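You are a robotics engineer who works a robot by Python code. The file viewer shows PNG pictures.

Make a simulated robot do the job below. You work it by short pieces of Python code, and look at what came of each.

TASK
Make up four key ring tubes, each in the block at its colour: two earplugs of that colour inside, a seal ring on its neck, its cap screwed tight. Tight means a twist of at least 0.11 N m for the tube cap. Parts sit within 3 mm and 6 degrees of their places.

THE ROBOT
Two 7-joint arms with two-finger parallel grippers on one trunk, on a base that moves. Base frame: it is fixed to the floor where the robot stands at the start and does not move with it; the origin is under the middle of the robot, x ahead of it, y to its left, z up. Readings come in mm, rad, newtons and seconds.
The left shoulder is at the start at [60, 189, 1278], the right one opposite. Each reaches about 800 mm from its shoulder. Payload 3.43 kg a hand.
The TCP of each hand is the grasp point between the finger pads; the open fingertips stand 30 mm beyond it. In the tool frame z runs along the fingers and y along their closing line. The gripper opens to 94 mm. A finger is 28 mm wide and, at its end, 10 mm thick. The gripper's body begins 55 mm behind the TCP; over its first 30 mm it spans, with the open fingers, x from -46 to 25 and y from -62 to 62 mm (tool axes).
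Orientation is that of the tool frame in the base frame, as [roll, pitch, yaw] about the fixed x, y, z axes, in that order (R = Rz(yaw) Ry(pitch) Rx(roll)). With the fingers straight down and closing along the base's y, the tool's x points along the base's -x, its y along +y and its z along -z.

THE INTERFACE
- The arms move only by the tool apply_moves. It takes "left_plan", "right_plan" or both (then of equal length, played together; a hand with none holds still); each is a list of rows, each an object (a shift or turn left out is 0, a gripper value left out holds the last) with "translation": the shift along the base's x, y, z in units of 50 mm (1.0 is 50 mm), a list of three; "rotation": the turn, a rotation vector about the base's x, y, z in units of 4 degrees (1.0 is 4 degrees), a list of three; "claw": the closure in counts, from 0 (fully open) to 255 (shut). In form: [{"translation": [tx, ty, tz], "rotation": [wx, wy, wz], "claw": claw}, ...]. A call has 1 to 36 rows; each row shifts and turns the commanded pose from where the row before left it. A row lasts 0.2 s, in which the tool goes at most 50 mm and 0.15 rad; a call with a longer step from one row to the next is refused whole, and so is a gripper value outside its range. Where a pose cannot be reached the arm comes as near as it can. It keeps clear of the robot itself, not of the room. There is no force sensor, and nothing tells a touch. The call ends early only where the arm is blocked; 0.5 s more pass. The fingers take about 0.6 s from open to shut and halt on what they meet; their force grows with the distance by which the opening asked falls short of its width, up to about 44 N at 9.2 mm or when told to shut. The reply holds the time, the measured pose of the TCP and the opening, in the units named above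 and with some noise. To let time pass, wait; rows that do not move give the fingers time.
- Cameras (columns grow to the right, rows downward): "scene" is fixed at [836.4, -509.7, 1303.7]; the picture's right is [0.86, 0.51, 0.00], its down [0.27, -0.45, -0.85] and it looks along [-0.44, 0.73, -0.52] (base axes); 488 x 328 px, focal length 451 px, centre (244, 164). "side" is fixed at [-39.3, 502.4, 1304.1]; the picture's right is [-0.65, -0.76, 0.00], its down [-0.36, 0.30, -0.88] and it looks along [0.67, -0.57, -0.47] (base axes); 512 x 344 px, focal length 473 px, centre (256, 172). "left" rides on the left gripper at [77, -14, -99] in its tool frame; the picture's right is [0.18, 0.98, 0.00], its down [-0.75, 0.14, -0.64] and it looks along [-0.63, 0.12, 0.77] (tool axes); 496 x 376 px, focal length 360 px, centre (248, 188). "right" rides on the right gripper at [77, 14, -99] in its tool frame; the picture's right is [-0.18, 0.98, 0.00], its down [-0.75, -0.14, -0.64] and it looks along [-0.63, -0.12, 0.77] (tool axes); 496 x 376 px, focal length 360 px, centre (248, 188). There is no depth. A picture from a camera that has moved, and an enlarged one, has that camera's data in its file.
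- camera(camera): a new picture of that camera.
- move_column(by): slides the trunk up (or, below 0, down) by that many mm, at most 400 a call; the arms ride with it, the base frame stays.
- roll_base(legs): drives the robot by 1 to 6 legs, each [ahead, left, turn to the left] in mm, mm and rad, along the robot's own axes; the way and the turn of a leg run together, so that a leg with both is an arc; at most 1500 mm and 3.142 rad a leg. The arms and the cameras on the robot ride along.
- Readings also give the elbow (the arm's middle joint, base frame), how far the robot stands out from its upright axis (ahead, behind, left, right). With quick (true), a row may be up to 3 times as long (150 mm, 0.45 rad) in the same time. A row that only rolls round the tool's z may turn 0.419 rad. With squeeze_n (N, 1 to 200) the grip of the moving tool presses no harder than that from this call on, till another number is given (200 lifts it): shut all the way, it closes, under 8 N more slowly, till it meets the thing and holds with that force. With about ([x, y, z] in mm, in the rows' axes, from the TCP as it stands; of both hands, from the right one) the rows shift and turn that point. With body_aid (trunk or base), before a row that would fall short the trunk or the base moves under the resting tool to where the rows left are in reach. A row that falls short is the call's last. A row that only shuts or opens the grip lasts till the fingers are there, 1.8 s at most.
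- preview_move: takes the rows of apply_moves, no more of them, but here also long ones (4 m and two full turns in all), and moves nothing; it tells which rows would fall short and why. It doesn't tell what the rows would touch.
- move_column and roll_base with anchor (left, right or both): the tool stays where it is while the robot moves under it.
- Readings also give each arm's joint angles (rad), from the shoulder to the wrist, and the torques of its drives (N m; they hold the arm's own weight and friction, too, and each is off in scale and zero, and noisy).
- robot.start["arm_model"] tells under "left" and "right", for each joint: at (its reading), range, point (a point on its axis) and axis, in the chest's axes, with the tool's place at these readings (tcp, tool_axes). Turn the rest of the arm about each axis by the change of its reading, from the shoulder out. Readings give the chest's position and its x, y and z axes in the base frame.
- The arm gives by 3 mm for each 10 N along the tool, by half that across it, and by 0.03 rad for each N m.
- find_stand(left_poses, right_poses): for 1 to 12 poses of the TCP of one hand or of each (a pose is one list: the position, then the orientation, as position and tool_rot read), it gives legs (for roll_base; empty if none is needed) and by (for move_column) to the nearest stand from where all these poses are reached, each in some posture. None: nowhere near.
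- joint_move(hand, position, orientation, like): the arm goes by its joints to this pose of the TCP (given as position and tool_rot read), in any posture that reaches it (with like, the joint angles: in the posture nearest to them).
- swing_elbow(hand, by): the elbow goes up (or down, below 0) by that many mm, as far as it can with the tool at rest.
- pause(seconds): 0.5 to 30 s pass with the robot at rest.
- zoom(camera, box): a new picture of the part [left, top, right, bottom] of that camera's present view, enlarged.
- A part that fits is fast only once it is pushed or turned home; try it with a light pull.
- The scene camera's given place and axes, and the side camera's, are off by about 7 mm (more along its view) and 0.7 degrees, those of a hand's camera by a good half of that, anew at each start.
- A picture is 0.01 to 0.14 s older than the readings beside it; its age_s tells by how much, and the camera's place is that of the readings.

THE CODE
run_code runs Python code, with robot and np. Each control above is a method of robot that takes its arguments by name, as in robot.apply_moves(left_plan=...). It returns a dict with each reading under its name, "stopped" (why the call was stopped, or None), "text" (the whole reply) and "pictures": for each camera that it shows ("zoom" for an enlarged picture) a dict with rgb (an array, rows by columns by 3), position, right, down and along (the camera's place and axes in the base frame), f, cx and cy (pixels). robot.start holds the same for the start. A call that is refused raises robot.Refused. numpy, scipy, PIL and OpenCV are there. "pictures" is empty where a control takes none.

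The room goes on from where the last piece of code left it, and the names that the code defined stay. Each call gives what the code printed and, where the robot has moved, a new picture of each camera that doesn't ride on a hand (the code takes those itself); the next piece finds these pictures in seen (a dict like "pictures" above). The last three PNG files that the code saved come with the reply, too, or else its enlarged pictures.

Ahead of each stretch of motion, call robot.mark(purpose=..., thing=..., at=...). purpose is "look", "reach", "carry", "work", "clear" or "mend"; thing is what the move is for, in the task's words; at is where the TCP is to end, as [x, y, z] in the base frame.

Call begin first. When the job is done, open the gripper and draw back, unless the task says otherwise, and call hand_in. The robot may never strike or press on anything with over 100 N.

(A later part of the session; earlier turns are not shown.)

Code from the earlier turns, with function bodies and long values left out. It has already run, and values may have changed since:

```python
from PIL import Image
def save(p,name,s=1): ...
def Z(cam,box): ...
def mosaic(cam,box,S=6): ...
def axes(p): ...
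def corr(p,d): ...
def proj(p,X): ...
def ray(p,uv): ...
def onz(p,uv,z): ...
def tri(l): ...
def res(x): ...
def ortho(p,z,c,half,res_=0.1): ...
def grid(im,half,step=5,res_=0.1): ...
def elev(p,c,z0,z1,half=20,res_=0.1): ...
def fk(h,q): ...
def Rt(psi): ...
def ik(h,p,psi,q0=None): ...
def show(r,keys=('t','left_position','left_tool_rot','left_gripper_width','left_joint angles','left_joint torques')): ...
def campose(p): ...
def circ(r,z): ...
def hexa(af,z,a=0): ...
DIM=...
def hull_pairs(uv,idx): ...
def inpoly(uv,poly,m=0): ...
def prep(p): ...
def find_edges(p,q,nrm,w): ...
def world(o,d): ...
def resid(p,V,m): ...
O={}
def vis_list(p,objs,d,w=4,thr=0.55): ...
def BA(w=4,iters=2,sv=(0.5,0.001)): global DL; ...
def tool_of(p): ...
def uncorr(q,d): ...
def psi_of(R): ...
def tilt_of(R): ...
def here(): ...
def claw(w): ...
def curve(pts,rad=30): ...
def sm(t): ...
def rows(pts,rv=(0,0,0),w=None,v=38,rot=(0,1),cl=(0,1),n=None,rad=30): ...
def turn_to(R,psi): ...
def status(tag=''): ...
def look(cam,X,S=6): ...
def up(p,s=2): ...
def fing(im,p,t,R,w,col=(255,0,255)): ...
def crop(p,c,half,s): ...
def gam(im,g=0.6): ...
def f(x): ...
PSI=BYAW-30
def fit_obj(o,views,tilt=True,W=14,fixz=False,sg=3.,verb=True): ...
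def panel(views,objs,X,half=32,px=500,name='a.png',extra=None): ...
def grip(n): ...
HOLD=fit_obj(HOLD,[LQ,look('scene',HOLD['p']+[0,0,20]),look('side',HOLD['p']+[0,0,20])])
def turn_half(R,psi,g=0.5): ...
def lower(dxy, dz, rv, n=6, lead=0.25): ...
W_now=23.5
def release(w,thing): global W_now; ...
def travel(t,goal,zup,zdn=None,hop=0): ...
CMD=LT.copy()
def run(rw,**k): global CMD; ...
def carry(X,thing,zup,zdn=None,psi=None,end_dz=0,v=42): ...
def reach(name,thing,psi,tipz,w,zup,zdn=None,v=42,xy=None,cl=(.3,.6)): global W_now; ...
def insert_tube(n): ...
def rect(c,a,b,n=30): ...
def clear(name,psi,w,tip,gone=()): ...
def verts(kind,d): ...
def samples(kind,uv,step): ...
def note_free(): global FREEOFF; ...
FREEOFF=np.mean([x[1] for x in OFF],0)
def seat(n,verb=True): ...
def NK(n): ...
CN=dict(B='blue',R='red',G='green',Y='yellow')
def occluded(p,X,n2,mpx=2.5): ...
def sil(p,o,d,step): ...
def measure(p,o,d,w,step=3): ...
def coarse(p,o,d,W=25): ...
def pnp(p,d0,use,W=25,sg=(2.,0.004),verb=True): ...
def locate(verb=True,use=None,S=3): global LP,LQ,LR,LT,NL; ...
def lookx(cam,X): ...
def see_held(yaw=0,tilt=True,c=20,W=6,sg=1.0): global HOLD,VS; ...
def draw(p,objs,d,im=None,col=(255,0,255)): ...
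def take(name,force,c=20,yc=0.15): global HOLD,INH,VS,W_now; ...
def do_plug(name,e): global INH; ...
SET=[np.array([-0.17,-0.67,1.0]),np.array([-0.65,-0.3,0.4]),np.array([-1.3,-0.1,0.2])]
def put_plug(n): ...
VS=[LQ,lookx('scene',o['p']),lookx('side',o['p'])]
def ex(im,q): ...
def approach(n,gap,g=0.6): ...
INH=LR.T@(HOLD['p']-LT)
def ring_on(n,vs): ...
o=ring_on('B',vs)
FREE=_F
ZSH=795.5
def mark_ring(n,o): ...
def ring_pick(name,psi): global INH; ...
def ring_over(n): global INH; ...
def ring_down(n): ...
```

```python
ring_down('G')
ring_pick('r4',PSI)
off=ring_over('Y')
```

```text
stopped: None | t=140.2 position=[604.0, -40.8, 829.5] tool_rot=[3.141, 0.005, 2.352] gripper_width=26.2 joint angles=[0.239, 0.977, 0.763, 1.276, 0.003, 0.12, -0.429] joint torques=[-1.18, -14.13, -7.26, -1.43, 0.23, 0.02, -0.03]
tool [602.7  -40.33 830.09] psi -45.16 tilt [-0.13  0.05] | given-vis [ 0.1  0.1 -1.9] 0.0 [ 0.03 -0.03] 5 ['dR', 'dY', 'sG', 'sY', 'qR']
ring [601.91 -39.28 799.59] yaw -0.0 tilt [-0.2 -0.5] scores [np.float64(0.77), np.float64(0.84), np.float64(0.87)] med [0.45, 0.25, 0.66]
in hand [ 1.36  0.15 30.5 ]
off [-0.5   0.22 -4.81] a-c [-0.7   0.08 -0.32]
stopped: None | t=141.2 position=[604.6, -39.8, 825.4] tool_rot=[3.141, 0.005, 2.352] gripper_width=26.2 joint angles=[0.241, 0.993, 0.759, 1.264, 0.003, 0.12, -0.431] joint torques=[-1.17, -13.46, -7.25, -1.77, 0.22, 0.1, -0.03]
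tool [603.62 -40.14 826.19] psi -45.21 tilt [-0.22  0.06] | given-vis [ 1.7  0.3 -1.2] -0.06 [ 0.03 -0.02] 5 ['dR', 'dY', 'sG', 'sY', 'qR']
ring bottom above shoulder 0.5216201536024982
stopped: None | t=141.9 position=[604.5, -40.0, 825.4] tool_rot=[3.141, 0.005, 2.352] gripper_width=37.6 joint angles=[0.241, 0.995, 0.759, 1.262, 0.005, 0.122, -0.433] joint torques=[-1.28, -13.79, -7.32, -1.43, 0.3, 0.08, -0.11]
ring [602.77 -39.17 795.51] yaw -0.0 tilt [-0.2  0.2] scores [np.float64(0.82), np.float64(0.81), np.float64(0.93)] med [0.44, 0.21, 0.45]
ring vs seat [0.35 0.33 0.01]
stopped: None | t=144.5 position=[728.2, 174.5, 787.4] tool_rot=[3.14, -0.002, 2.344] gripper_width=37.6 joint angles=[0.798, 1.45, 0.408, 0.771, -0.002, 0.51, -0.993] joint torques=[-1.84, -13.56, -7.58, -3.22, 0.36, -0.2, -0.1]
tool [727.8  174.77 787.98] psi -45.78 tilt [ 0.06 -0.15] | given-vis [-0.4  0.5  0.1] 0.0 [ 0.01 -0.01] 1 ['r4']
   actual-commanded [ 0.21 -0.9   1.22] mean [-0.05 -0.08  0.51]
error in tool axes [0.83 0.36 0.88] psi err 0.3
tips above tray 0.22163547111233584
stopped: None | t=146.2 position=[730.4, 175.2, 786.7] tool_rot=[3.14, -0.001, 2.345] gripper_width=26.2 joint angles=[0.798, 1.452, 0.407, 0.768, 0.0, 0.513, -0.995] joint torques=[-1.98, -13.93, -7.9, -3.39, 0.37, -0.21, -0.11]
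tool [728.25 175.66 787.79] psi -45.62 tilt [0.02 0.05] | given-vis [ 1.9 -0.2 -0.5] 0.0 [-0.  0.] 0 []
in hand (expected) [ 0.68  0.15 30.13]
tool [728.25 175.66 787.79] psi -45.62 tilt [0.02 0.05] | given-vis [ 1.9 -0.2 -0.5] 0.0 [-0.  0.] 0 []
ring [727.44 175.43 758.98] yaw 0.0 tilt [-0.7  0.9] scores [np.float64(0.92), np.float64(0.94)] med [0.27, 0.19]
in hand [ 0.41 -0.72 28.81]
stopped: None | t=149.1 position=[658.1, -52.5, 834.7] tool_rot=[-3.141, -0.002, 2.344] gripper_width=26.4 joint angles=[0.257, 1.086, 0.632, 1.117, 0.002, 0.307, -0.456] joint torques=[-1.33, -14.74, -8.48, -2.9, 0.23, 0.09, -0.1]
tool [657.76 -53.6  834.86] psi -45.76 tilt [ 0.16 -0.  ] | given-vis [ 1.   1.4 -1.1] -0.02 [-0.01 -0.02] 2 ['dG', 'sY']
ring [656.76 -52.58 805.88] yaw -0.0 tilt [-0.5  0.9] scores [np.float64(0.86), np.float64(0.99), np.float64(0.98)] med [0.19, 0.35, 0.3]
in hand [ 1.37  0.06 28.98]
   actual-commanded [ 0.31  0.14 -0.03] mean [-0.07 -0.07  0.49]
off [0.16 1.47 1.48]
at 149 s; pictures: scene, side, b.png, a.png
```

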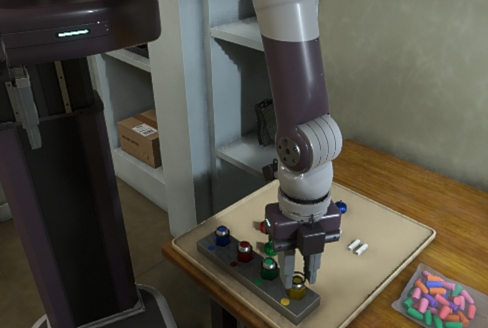

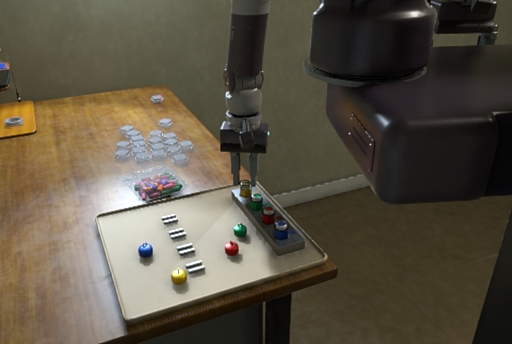

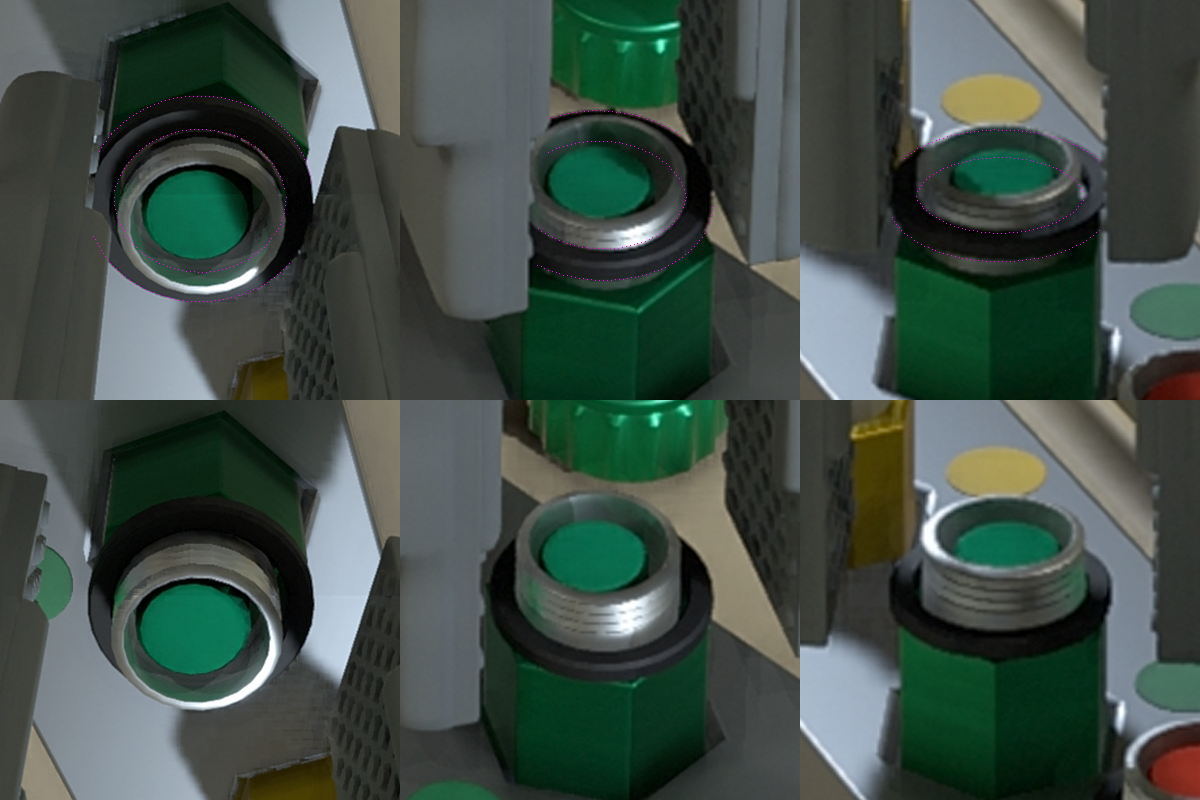

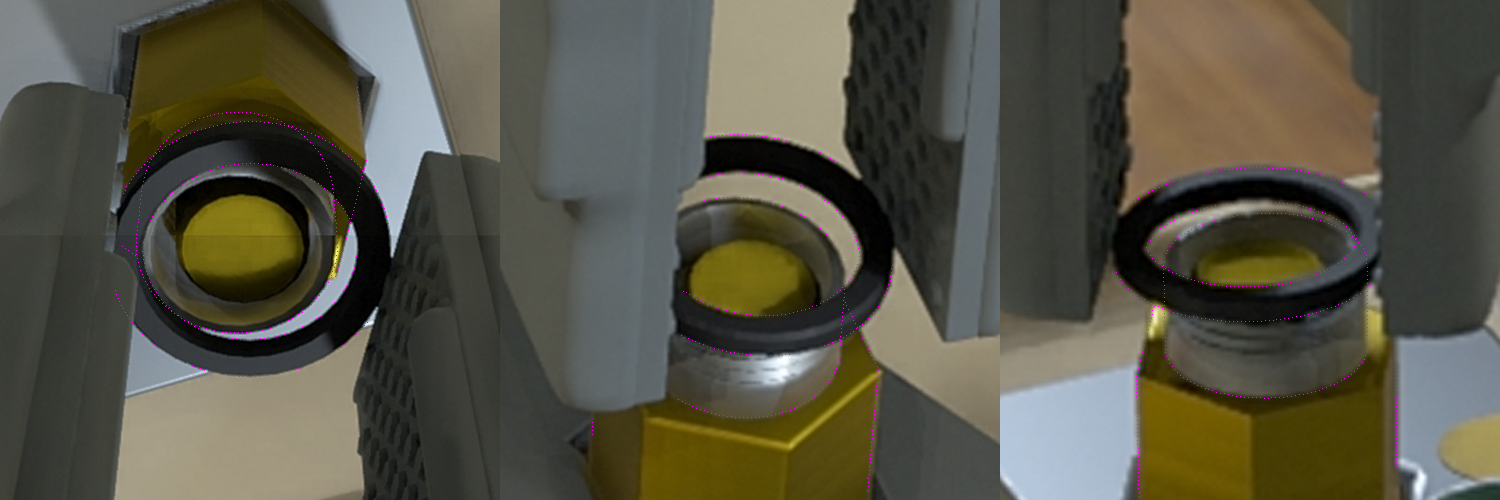

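```python
off=approach('Y',0.9,g=0.5)
if np.linalg.norm(off[:2])<0.8: ring_down('Y')
```

```text
step [ 0.06 -1.46 -0.74]
stopped: None | t=149.7 position=[657.3, -54.7, 834.2] tool_rot=[-3.141, -0.001, 2.344] gripper_width=26.4 joint angles=[0.253, 1.089, 0.63, 1.114, 0.002, 0.307, -0.452] joint torques=[-1.73, -14.0, -7.66, -2.26, 0.28, 0.08, -0.08]
tool [658.34 -55.13 834.18] psi -45.76 tilt [0.08 0.01] | given-vis [ 0.4  0.5 -0.9] -0.0 [0.01 0.  ] 1 ['sY']
ring [656.66 -54.24 805.41] yaw 0.0 tilt [-0.6  0.5] scores [np.float64(0.99), np.float64(1.0)] med [0.29, 0.19]
in hand [ 1.79 -0.55 28.77]
off [ 0.06 -0.19  1.01] a-c [0.83 0.07 0.02]
stopped: None | t=150.8 position=[658.8, -56.1, 828.6] tool_rot=[-3.141, -0.002, 2.344] gripper_width=26.4 joint angles=[0.253, 1.11, 0.625, 1.1, 0.0, 0.307, -0.45] joint torques=[-1.2, -15.3, -7.87, -2.2, 0.38, 0.05, -0.09]
tool [658.16 -55.02 830.28] psi -45.8 tilt [ 0.29 -0.1 ] | given-vis [ 1.4  0.3 -2.2] 0.02 [0.01 0.  ] 2 ['dG', 'sY']
ring [657.77 -54.43 800.53] yaw 0.0 tilt [-4.8  0.5] scores [np.float64(0.84), np.float64(0.84), np.float64(0.95)] med [0.42, 0.53, 0.53]
in hand [ 0.55  0.2  29.75]
off [ 1.17 -0.38 -3.86] a-c [0.48 0.08 0.43]
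Traceback (most recent call last):
  File "code50", line 3, in <module>
    if np.linalg.norm(off[:2])<0.8: ring_down('Y')
                                    ~~~~~~~~~^^^^^
  File "code47", line 7, in ring_down
    assert off[2]<-1.8 and np.degrees(np.linalg.norm(HOLD['tilt']))<3 and abs((R.T@(HOLD['p']-t))[2]-i0[2])<0.7
           ^^^^^^^^^^^^^^^^^^^^^^^^^^^^^^^^^^^^^^^^^^^^^^^^^^^^^^^^^^^^^^^^^^^^^^^^^^^^^^^^^^^^^^^^^^^^^^^^^^^^
AssertionError
at 151 s; pictures: scene, side, a.png
```

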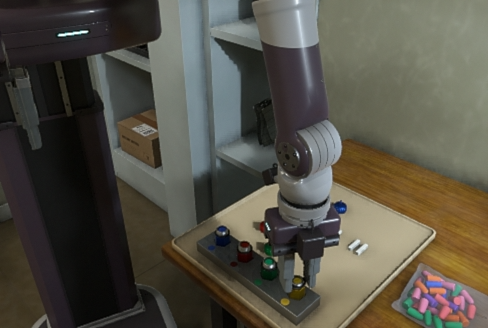

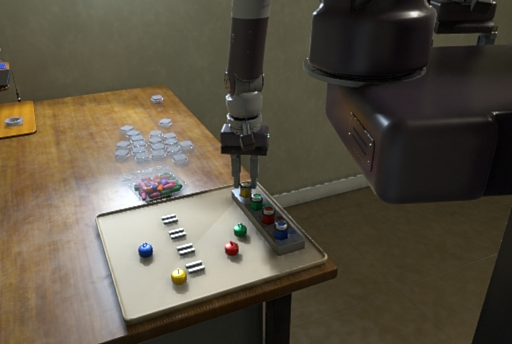

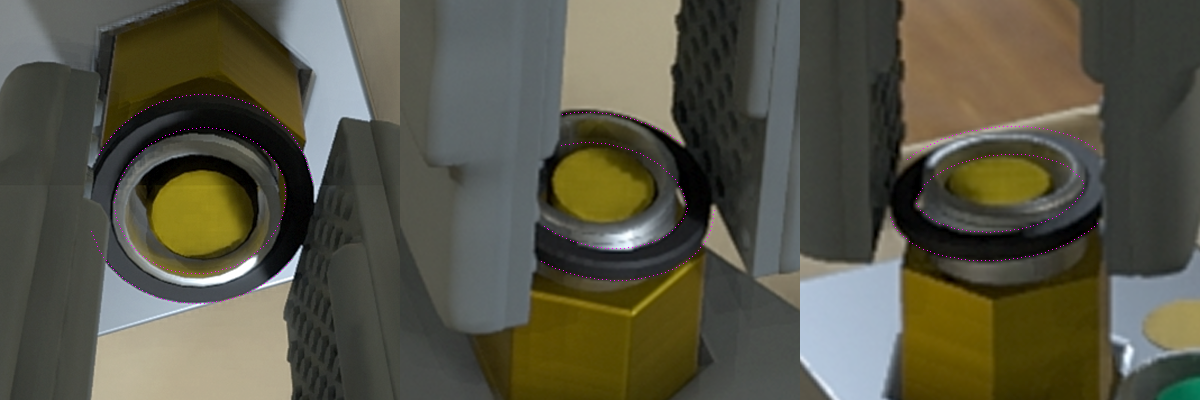

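```python
n='Y'
r=run(rows([np.zeros(3),[-0.6,0.25,-5.2]],n=3))
t,R=locate();print('ring bottom above shoulder',(t+R@INH)[2]-ZSH)
release(38,'seal ring');locate()
vs=[LQ,lookx('scene',NK(n)),lookx('side',NK(n))]
o=ring_on(n,vs);b=panel(vs,[],o['p'],half=24,px=500);mark_ring(n,o)
_F=FREE;FREE=[n for n in _F if n[0] in 'k']
for n in FREE: print(n,[(ps,)+clear(n,ps,36,760.5) for ps in(60,75,90,105,120,135,150,165)])
FREE=_F
```

```text
stopped: None | t=151.8 position=[656.7, -53.7, 825.5] tool_rot=[3.14, -0.002, 2.344] gripper_width=26.4 joint angles=[0.253, 1.119, 0.628, 1.094, -0.002, 0.3, -0.449] joint torques=[-2.06, -13.92, -7.88, -2.23, 0.27, 0.28, -0.04]
tool [656.51 -54.21 825.81] psi -45.62 tilt [ 0.08 -0.07] | given-vis [ 1.3 -0.2 -1.7] -0.1 [ 0.   -0.01] 4 ['dG', 'sG', 'sY', 'qG']
ring bottom above shoulder 1.3319655341206271
stopped: None | t=152.6 position=[658.0, -54.3, 825.1] tool_rot=[3.141, 0.0, 2.35] gripper_width=38.4 joint angles=[0.251, 1.124, 0.627, 1.091, -0.003, 0.302, -0.436] joint torques=[-1.62, -15.14, -8.02, -2.71, 0.35, 0.1, -0.09]
tool [656.02 -54.62 824.53] psi -45.22 tilt [ 0.11 -0.09] | given-vis [ 0.8 -1.7 -1.3] -0.09 [-0.01 -0.03] 4 ['dG', 'dY', 'sY', 'qG']
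ring [656.24 -53.68 795.57] yaw 0.0 tilt [ 0.2 -0.1] scores [np.float64(0.88), np.float64(0.88), np.float64(0.96)] med [0.3, 0.37, 0.37]
ring vs seat [-0.36  0.37  0.07]
kB [(60, 35.0, 'rail'), (75, 41.5, 'rail'), (90, 34.6, 'rail'), (105, 29.1, 'rail'), (120, 25.4, 'rail'), (135, 24.6, 'rail'), (150, 27.3, 'rail'), (165, 27.2, 'rail')]
kR [(60, 14.1, 'kG'), (75, 15.7, 'kG'), (90, 21.1, 'kG'), (105, 28.0, 'kG'), (120, 27.5, 'rail'), (135, 23.6, 'rail'), (150, 24.0, 'rail'), (165, 19.8, 'kG')]
kG [(60, 14.1, 'kR'), (75, 15.7, 'kR'), (90, 13.8, 'block'), (105, 8.3, 'block'), (120, 4.6, 'block'), (135, 3.2, 'block'), (150, 3.8, 'block'), (165, 6.4, 'block')]
kY [(60, 0.0, 'rail'), (75, 6.6, 'rail'), (90, 8.1, 'rail'), (105, 8.0, 'rail'), (120, 6.4, 'rail'), (135, 3.4, 'rail'), (150, 0.0, 'rail'), (165, 0.0, 'rail')]
at 153 s; pictures: scene, side, a.png
```

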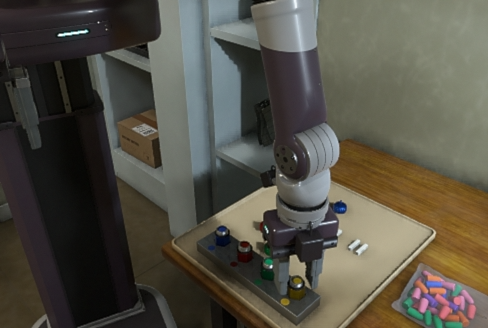

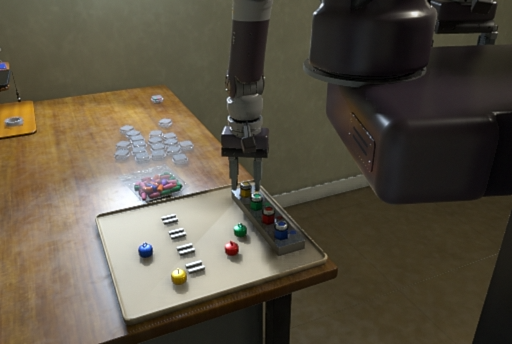

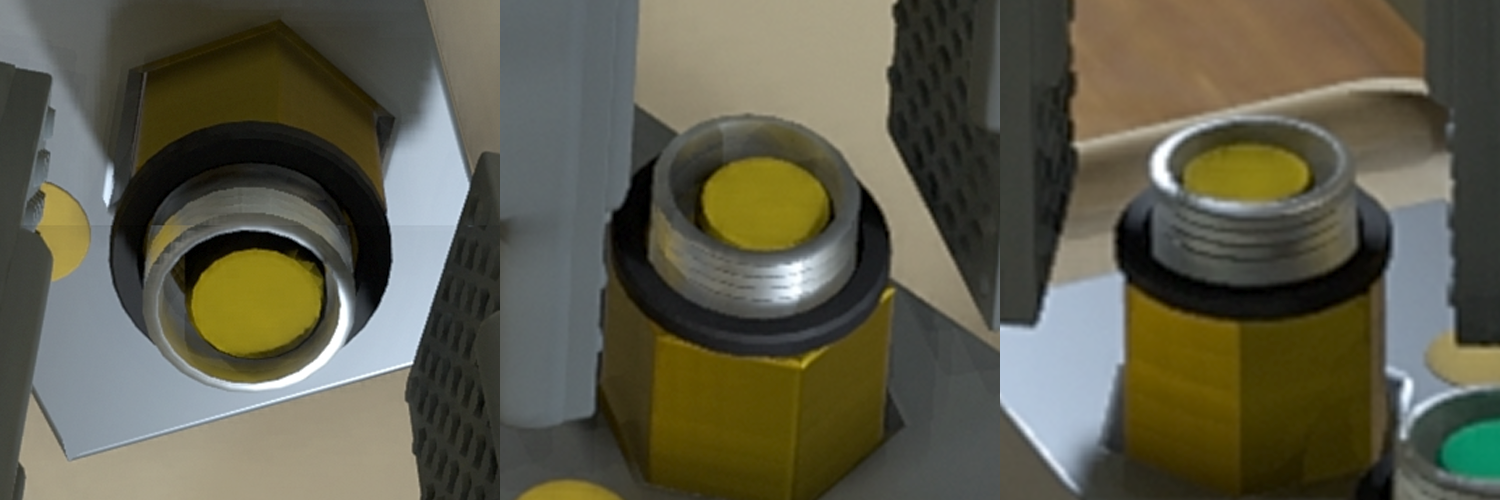

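```python
PS=psi_of(LR)   # unwrapped heading of the hand
def rows_turn(pts,dpsi,w=None,v=42,cl=(.3,.6),rad=25,skip=(1,2),tiltfix=None):
    c,L=curve(pts,rad);a=np.radians(dpsi)
    m=int(np.ceil(abs(a)/0.145))+2;n=max(int(np.ceil(1.5*L[-1]/v)),m+sum(skip));m=n-sum(skip)
    wt=np.minimum(np.minimum(np.arange(1,m+1),np.arange(m,0,-1))/3.,1);wt=np.r_[np.zeros(skip[0]),wt/wt.sum(),np.zeros(skip[1])]
    assert abs(a)*wt.max()<0.149,(a,wt.max())
    rw=rows(pts,w=w,cl=cl,n=n,rad=rad)
    for r,k in zip(rw,wt): r['rotation']=[0,0,a*k/np.radians(4)]
    return rw
def sync():
    global PS
    PS=PS+(psi_of(LR)-PS+180)%360-180
def go(rw,purpose,thing,at):
    pv=robot.preview_move(left_plan=rw[:36])['text']
    if 'every row is in reach' not in pv: print(pv);raise RuntimeError('reach')
    robot.mark(purpose=purpose,thing=thing,at=np.round(at,1).tolist());print('rows',len(rw))
    return run(rw)
def reach_cap(n,psi,zup,w=37):
    global PS,W_now
    goal=np.r_[O['k'+n]['p'][:2],DIM['z0']+3.0+30]
    rw=rows_turn(travel(CMD+FREEOFF,goal,zup,zup-4),psi-PS,w=None if abs(w-W_now)<3 else (W_now,w),skip=(2,3))
    r=go(rw,'reach',CN[n]+' cap',goal);W_now=r['left_gripper_width'];PS=psi
    t,R=locate();sync();print('a-c',(t-CMD).round(2));e=R.T@(goal-t);print('error in tool axes',e.round(2));return e
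e=reach_cap('G',78,858)
Image.fromarray(draw(LQ,[O[n] for n in FREE],DIM)).save('b.png')
```

```text
rows 22
stopped: None | t=157.3 position=[574.2, 29.0, 790.9] tool_rot=[3.14, 0.005, -1.784] gripper_width=38.4 joint angles=[0.414, 1.112, 0.712, 1.382, 0.058, -0.066, 1.489] joint torques=[-0.98, -12.22, -6.27, -0.9, 0.24, 0.09, -0.09]
tool [573.37  28.92 790.53] psi 77.75 tilt [ 0.1  -0.16] | given-vis [ 0.4 -0.5 -0.9] -0.0 [0.01 0.02] 2 ['kG', 'sR']
a-c [0.96 0.16 0.27]
error in tool axes [ 0.45  0.96 -0.23]
at 157 s; pictures: scene, side, b.png
```

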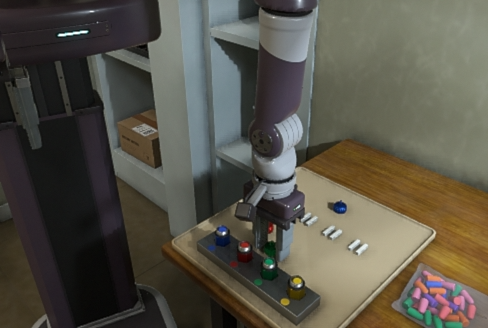

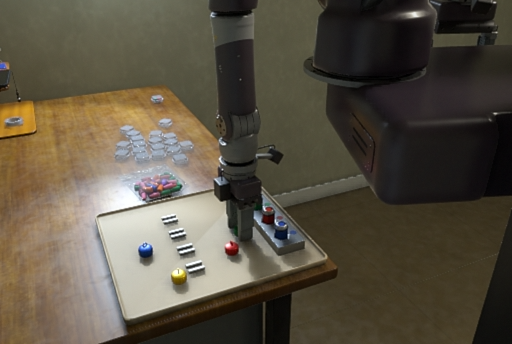

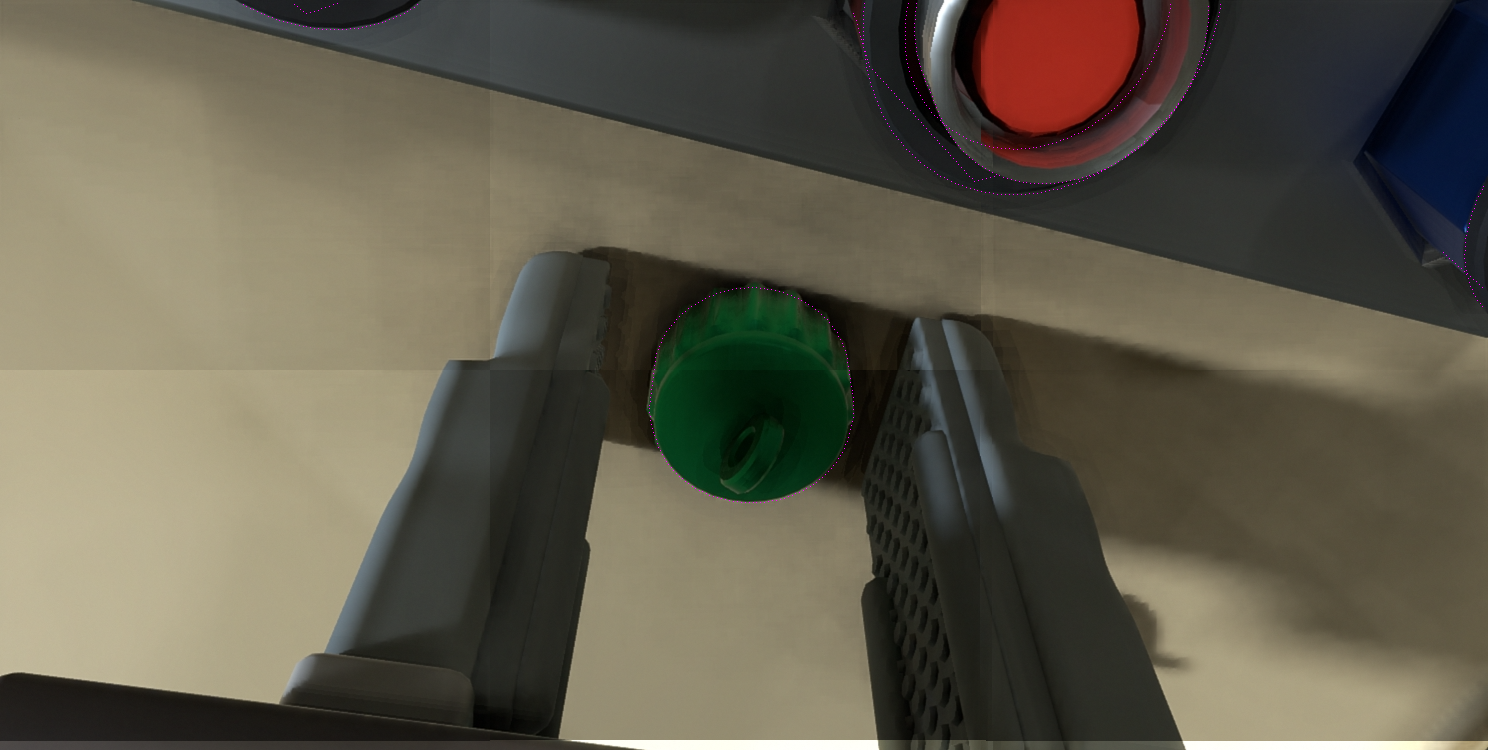

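```python
def carry_cap(n,psi,zup,gap=2.5):
    global PS,INH
    goal=NK(n)+[0,0,gap]-Rt(psi)@INH
    rw=rows_turn(travel(CMD+FREEOFF,goal,zup,zup-2),psi-PS,skip=(2,2),v=40)
    r=go(rw,'carry',CN[n]+' cap',goal-[0,0,8]);PS=psi
    t,R=see_held(c=5,W=7);sync();print('a-c',(t-CMD).round(2));off=HOLD['p']-NK(n);print('off',off.round(2))
    panel(VS,[HOLD,O['s'+n]],HOLD['p']+[0,0,3],half=26,px=550);return off
take('kG',14,yc=0.1)
off=carry_cap('G',138,852)
```

```text
stopped: None | t=158.5 position=[574.0, 29.1, 790.6] tool_rot=[3.14, 0.001, -1.785] gripper_width=26.0 joint angles=[0.417, 1.108, 0.723, 1.374, -0.009, -0.061, 1.552] joint torques=[-1.61, -12.48, -6.47, -1.09, 0.33, 0.16, -0.1]
tool [573.21  29.16 790.27] psi 77.78 tilt [0.18 0.01] | given-vis [ 1.  -1.5 -1.2] 0.0 [0. 0.] 1 ['sR']
in hand (expected) [ 0.52  0.1  32.65]
rows 14
stopped: None | t=161.6 position=[602.8, -39.1, 838.2] tool_rot=[3.138, 0.001, -0.735] gripper_width=26.0 joint angles=[0.241, 1.306, 0.073, 1.763, 0.346, 0.002, 2.421] joint torques=[-1.12, -14.86, -7.06, -1.41, 0.28, 0.06, -0.09]
tool [601.88 -38.82 838.55] psi 137.79 tilt [0.06 0.04] | given-vis [ 2.  -1.5 -0.7] -0.05 [0.01 0.02] 3 ['dG', 'sR', 'qR']
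cap [602.25 -39.31 806.01] yaw 0.0 tilt [ 0.6 -0.8] scores [np.float64(0.87), np.float64(0.96), np.float64(0.91)] med [0.55, 0.41, 0.55]
in hand [ 0.62  0.08 32.54]
a-c [-0.3   0.19 -0.5 ]
off [-0.17  0.19  1.62]
at 162 s; pictures: scene, side, a.png
```

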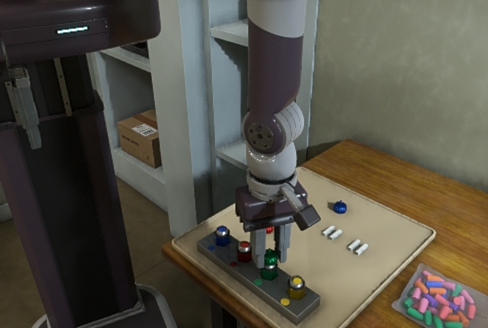

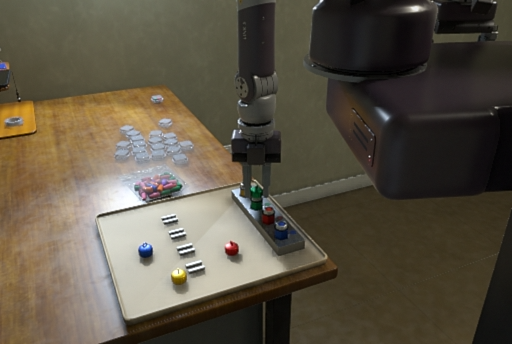

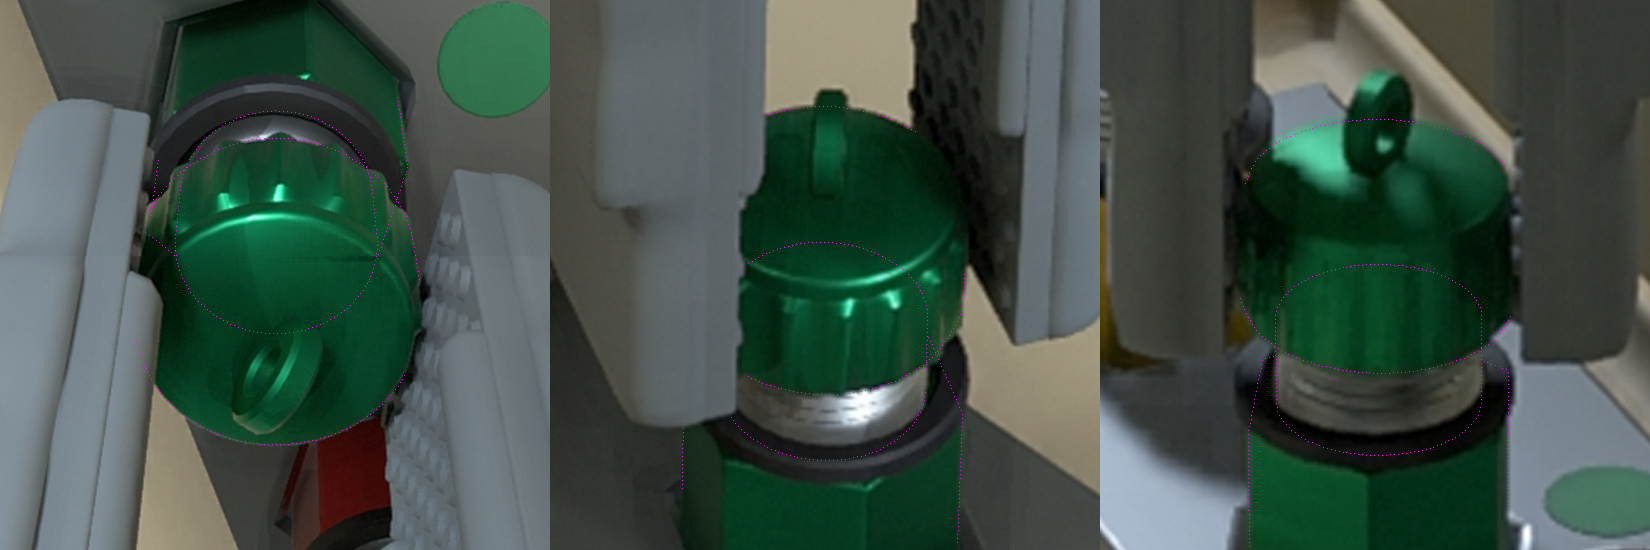

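```python
INH=LR.T@(HOLD['p']-LT)
r=run(rows([np.zeros(3),[0.1,-0.1,-5.5]],n=4))
t,R=see_held(c=5,W=7);print('a-c',(t-CMD).round(2));off=HOLD['p']-NK('G');print('off',off.round(2));panel(VS,[HOLD],HOLD['p']+[0,0,3],half=26,px=550);
```

```text
stopped: None | t=162.5 position=[602.0, -40.2, 835.6] tool_rot=[-3.141, 0.002, -0.739] gripper_width=26.0 joint angles=[0.241, 1.312, 0.077, 1.752, 0.346, -0.002, 2.421] joint torques=[-1.02, -11.78, -5.53, -1.06, 0.2, 0.17, -0.08]
tool [601.63 -38.98 835.6 ] psi 137.78 tilt [-0.01 -0.07] | given-vis [ 1.8 -0.8 -0.9] -0.03 [-0.01  0.02] 3 ['dG', 'sR', 'qR']
cap [602.21 -39.48 803.21] yaw 0.0 tilt [ 0.2 -1.3] scores [np.float64(0.85), np.float64(0.96), np.float64(0.92)] med [0.67, 0.45, 0.4]
in hand [ 0.79  0.01 32.38]
a-c [-0.65  0.13  2.04]
off [-0.21  0.02 -1.19]
at 163 s; pictures: scene, side, a.png
```

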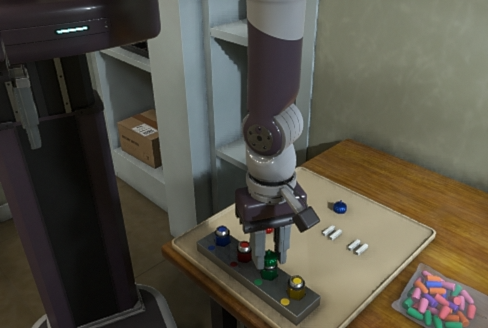

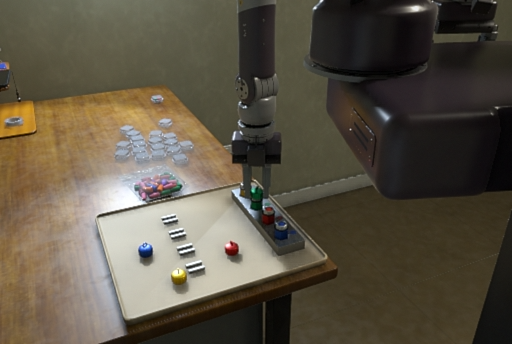

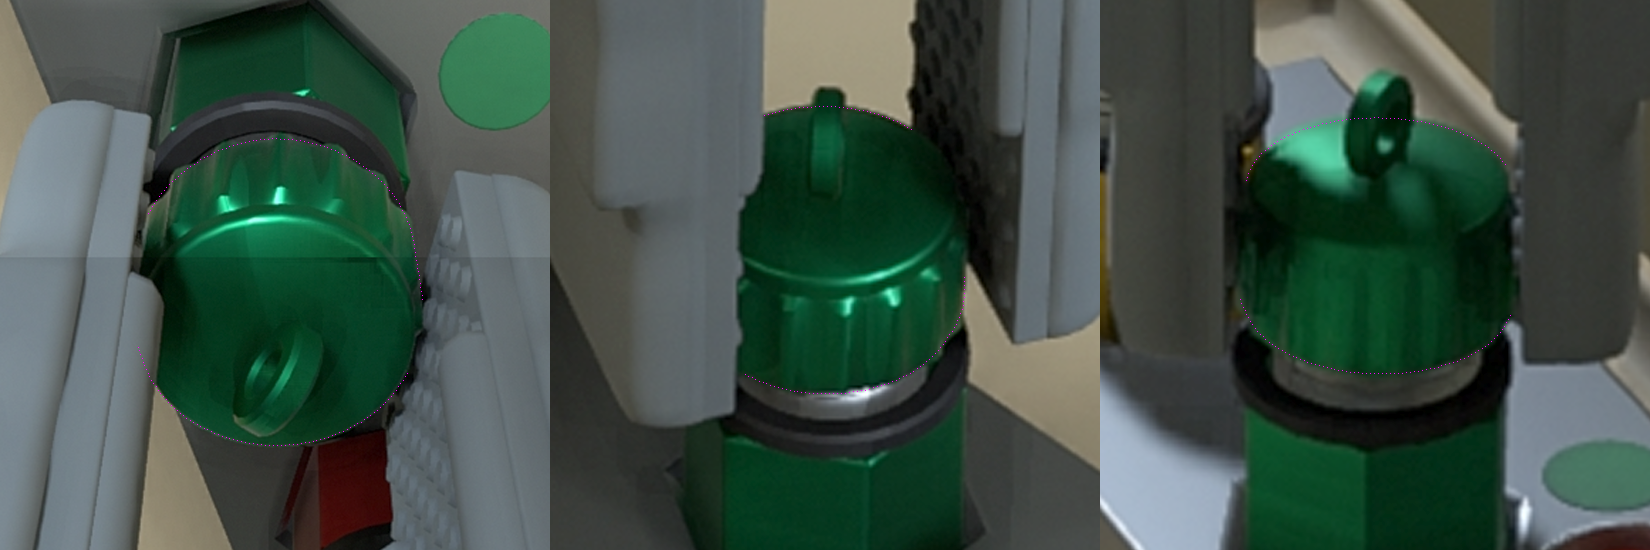

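```python
def twist(n,deg,dz,step=8.3,ease=True,fix=(0,0),**k):
    """turn clockwise by deg about the held cap's axis"""
    global PS
    m=int(np.ceil(deg/step));wt=np.ones(m)
    if ease and m>3: wt=np.r_[0.5,np.ones(m-1),0.5]
    a=np.r_[0,np.cumsum(wt)/wt.sum()];rw=[]
    for i in range(len(wt)):
        p0,p1=PS-deg*a[i],PS-deg*a[i+1];d=-(Rt(p1)-Rt(p0))@INH+np.r_[fix,dz]*(a[i+1]-a[i])
        rw.append(dict(translation=(d/50).tolist(),rotation=[0,0,(p1-p0)/4]))
    pv=robot.preview_move(left_plan=rw)['text']
    if 'every row is in reach' not in pv: print(pv);raise RuntimeError('reach')
    robot.mark(purpose='work',thing=CN[n]+' cap',at=(CMD+[0,0,dz]).round(1).tolist())
    want=PS-deg;r=run(rw,**k);PS=want
    t,R=see_held(c=5,W=7);sync();print('psi lag',round(PS-want,2),'a-c',(t-CMD).round(2),'cap off',(HOLD['p']-NK(n)).round(2),'T7',r['left_joint torques'][6])
    EY.append(panel(VS,[HOLD],HOLD['p']+[0,0,3],half=26,px=400,name=None));Image.fromarray(np.vstack(EY[-3:])).save('a.png');return r
EY=[panel(VS,[HOLD],HOLD['p']+[0,0,3],half=26,px=400,name=None)]
r=twist('G',120,-0.3)
```

```text
stopped: None | t=166.1 position=[604.6, -38.1, 834.9] tool_rot=[-3.139, -0.002, -2.825] gripper_width=25.9 joint angles=[0.244, 1.347, 0.012, 1.784, -0.616, -0.005, 1.29] joint torques=[-1.43, -12.97, -6.47, -0.6, 0.2, 0.13, -0.13]
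tool [603.4  -39.07 834.79] psi 18.16 tilt [0.04 0.21] | given-vis [ 1.1 -0.7 -0.8] -0.04 [0.02 0.02] 4 ['dG', 'dY', 'sR', 'qR']
numpy/_core/fromnumeric.py:3860: RuntimeWarning: Mean of empty slice.
  return _methods._mean(a, axis=axis, dtype=dtype,
numpy/_core/_methods.py:144: RuntimeWarning: invalid value encountered in scalar divide
  ret = ret.dtype.type(ret / rcount)
cap [602.81 -39.32 802.79] yaw 0.0 tilt [ 0.3 -1.7] scores [np.float64(0.83), 0.0, 0.0] med [0.3, nan, 0.43]
in hand [ 0.58  0.05 32.  ]
psi lag 0.36 a-c [0.11 0.4  1.54] cap off [ 0.39  0.18 -1.61] T7 -0.13
at 166 s; pictures: scene, side, a.png
```

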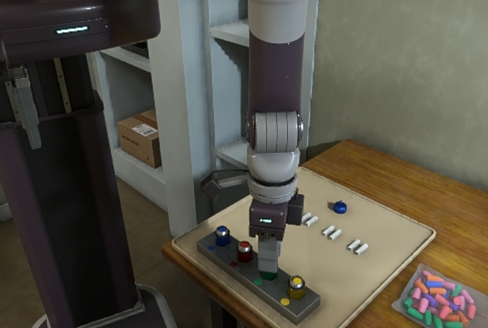

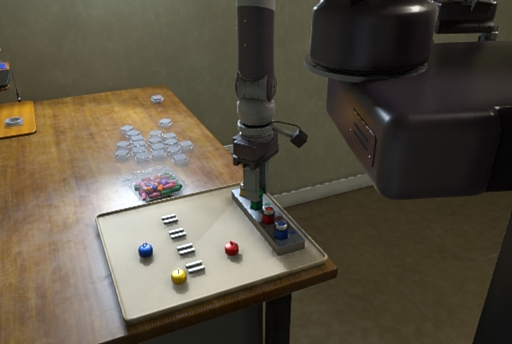

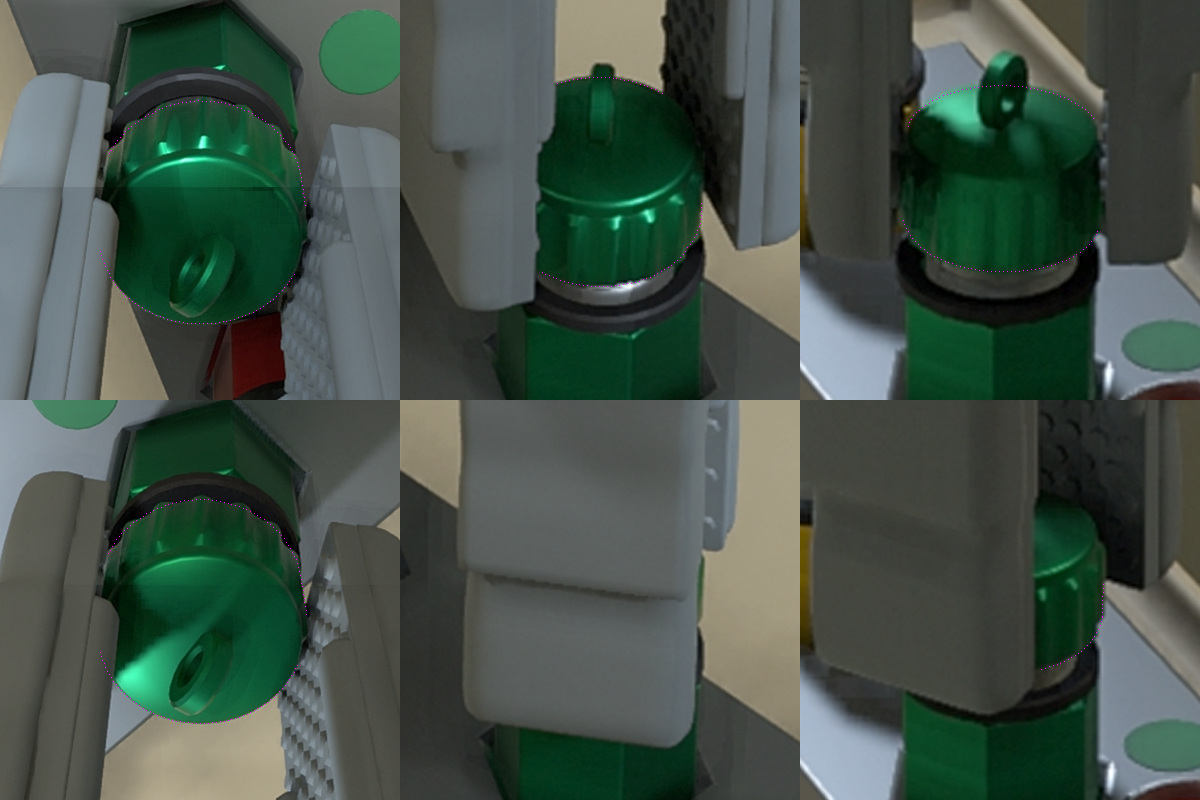

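```python
import warnings;warnings.filterwarnings('ignore')
r=twist('G',160,-0.9)
```

```text
stopped: None | t=170.5 position=[604.1, -41.0, 834.1] tool_rot=[-3.138, 0.004, 0.663] gripper_width=26.0 joint angles=[0.241, 1.354, 0.002, 1.787, -1.908, -0.002, -0.208] joint torques=[-1.39, -14.87, -6.71, -1.16, 0.28, 0.14, -0.1]
tool [602.22 -39.76 833.94] psi -141.82 tilt [ 0.29 -0.12] | given-vis [ 1.5 -0.3 -0.2] -0.1 [-0.03 -0.01] 7 ['dB', 'dY', 'sB', 'sY', 'qB', 'qR', 'qY']
cap [602.46 -39.41 801.93] yaw -0.0 tilt [-0.3  2.5] scores [np.float64(0.8), 0.0, 0.0] med [0.28, nan, 0.5]
in hand [ 0.49  0.02 32.01]
psi lag 0.02 a-c [0.08 0.15 1.59] cap off [ 0.04  0.09 -2.47] T7 -0.1
at 171 s; pictures: scene, side, a.png
```

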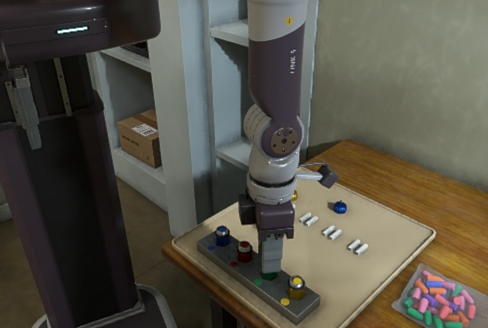

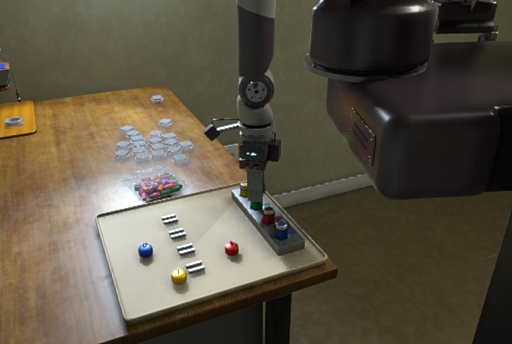

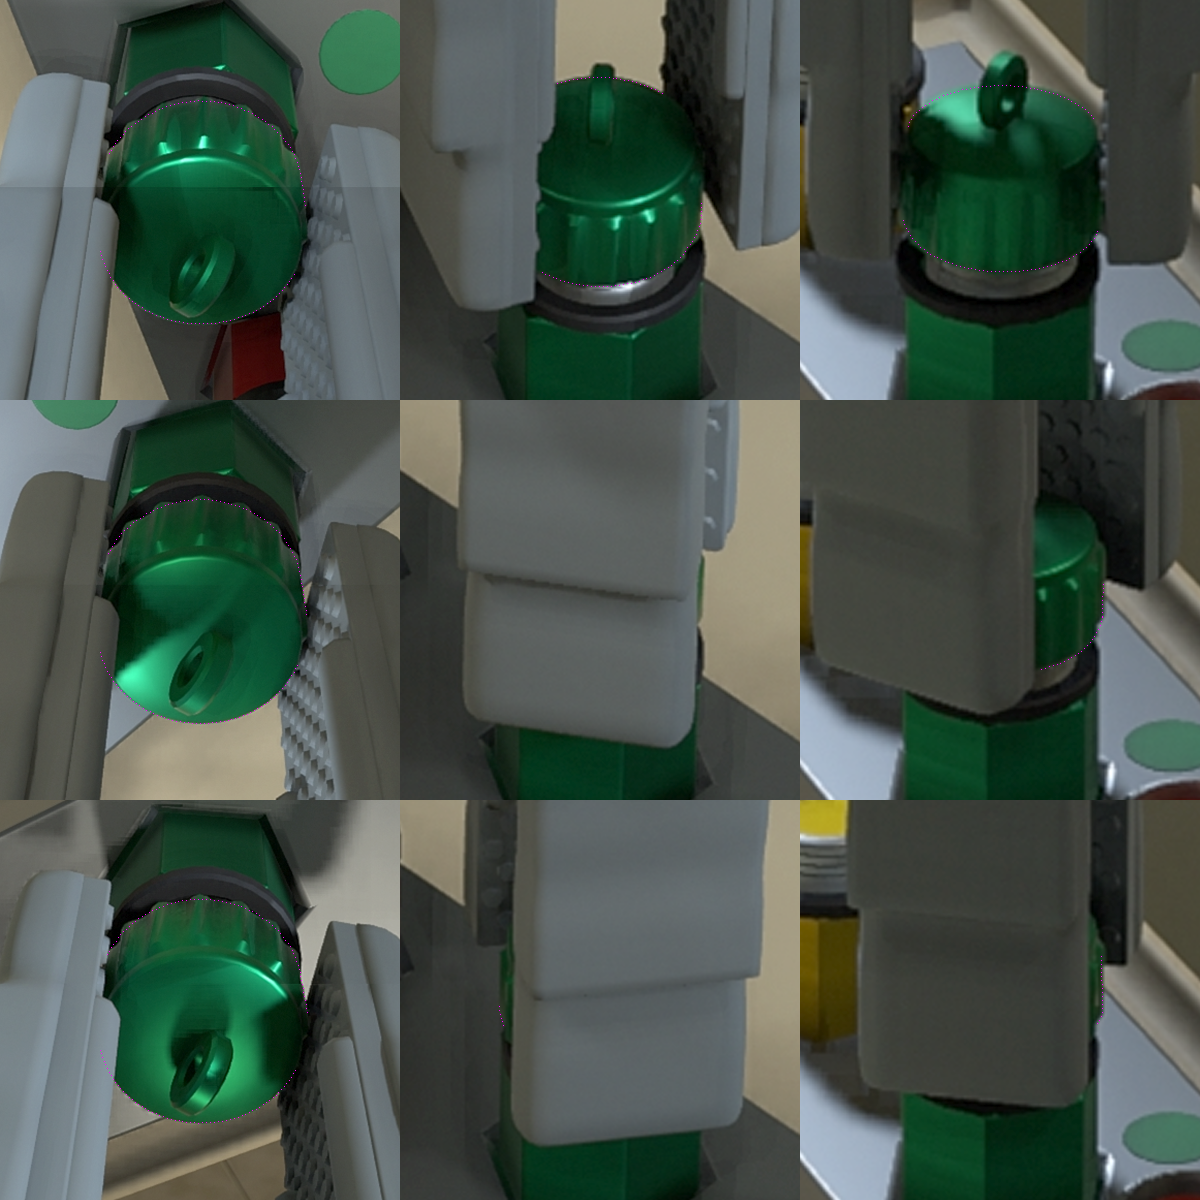

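```python
r=twist('G',83,-0.4)
```

```text
stopped: None | t=173.2 position=[602.6, -39.2, 833.6] tool_rot=[3.141, 0.006, -0.79] gripper_width=26.0 joint angles=[0.239, 1.375, -0.037, 1.81, -2.58, 0.005, -0.988] joint torques=[-1.8, -14.12, -6.23, -0.69, 0.37, -0.24, -0.02]
tool [602.19 -38.77 833.58] psi 134.87 tilt [ 0.15 -0.16] | given-vis [ 0.7 -1.9 -1.2] 0.0 [-0.01  0.01] 3 ['dG', 'sR', 'qR']
cap [602.75 -39.27 801.79] yaw 0.0 tilt [ 1.  -1.6] scores [np.float64(0.82), np.float64(0.93), np.float64(0.9)] med [0.44, 0.5, 0.51]
in hand [ 0.87 -0.04 31.79]
psi lag -0.31 a-c [-0.11  0.33  1.63] cap off [ 0.33  0.23 -2.61] T7 -0.02
at 173 s; pictures: scene, side, a.png
```

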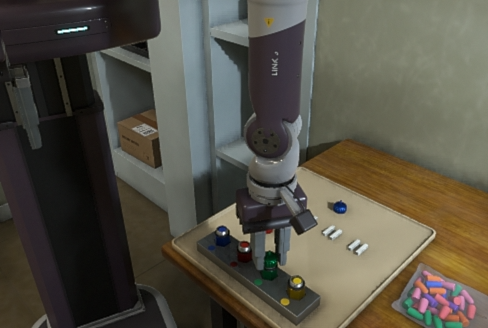

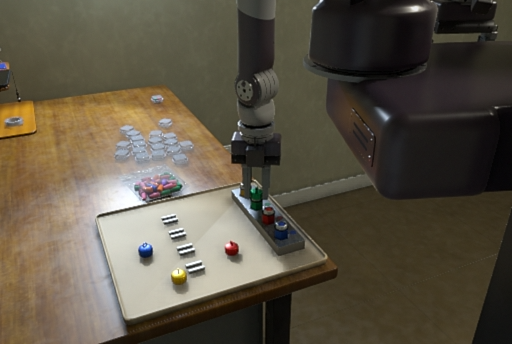

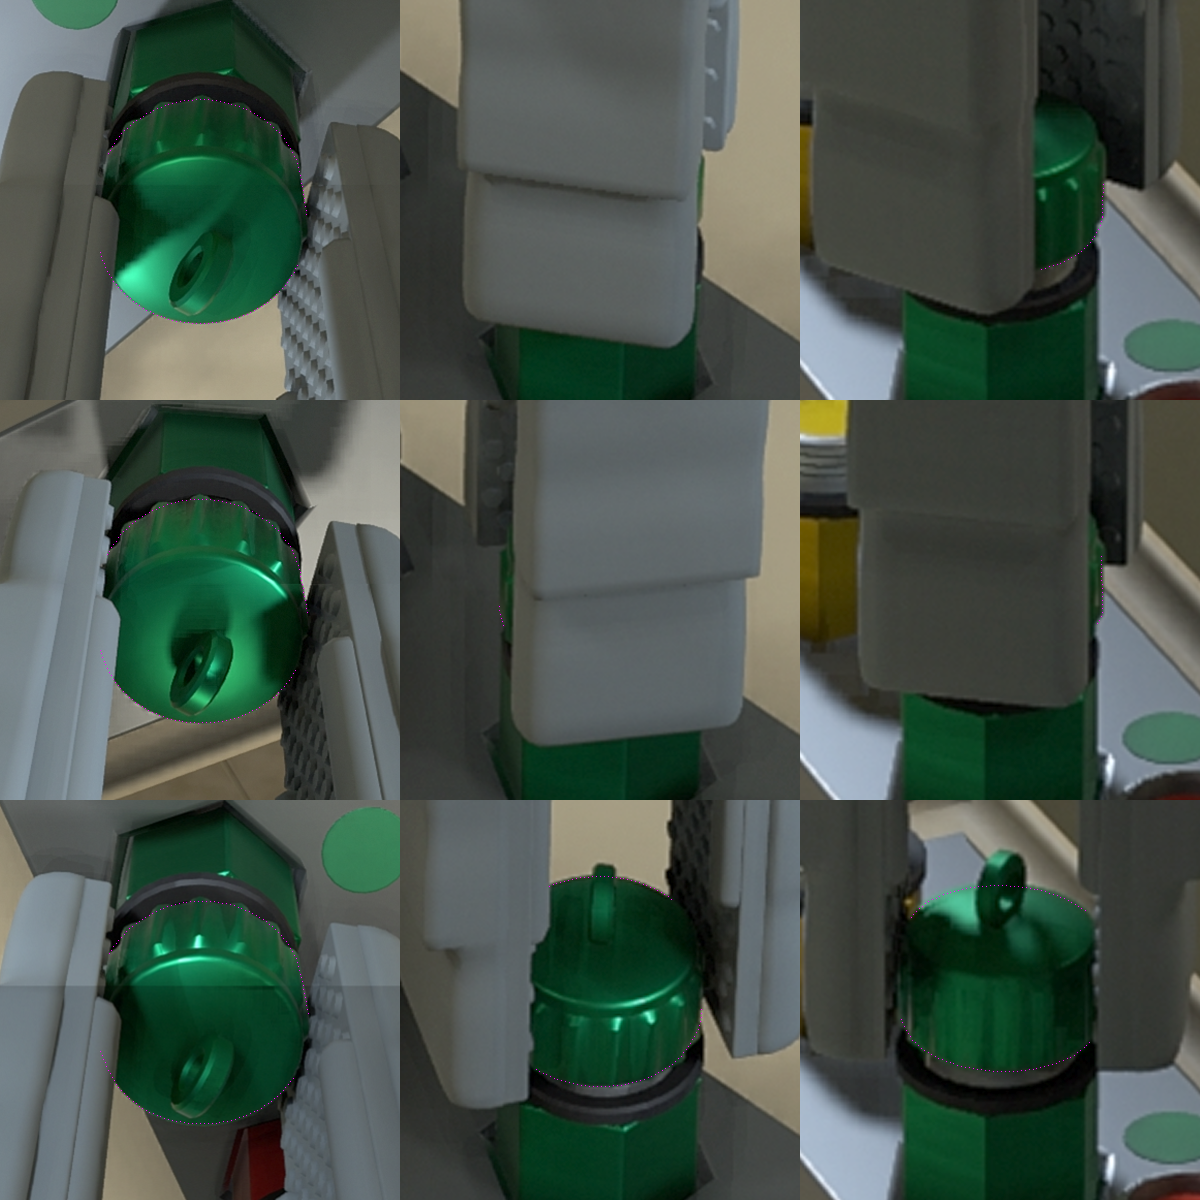

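```python
print(PS)
for dg in (100,110,120,130):
    m=int(np.ceil(dg/8.3));print(dg,robot.preview_move(left_plan=[dict(rotation=[0,0,-dg/m/4])]*m)['text'][:200])
r=twist('G',110,-0.1)
```

```text
-225.12643477995087
100 every row is in reach
110 every row is in reach
120 every row is in reach
130 every row is in reach
stopped: None | t=176.6 position=[603.9, -40.0, 833.6] tool_rot=[3.141, -0.003, -2.713] gripper_width=25.7 joint angles=[0.239, 1.377, -0.037, 1.806, -2.88, 0.005, -2.609] joint torques=[-1.8, -13.98, -7.05, -1.0, 0.23, -0.01, -0.12]
tool [603.31 -39.2  833.34] psi 24.87 tilt [ 0.08 -0.05] | given-vis [ 0.7 -1.1 -2.4] -0.13 [ 0.09 -0.01] 5 ['dG', 'dY', 'kR', 'sR', 'qR']
cap [602.8  -39.11 801.28] yaw -0.0 tilt [ 2.2 -1.9] scores [np.float64(0.81), 0.0, 0.0] med [0.24, nan, 0.45]
in hand [ 0.39  0.25 32.06]
psi lag -0.0 a-c [0.04 0.19 1.49] cap off [ 0.39  0.39 -3.12] T7 -0.12
at 177 s; pictures: scene, side, a.png
```

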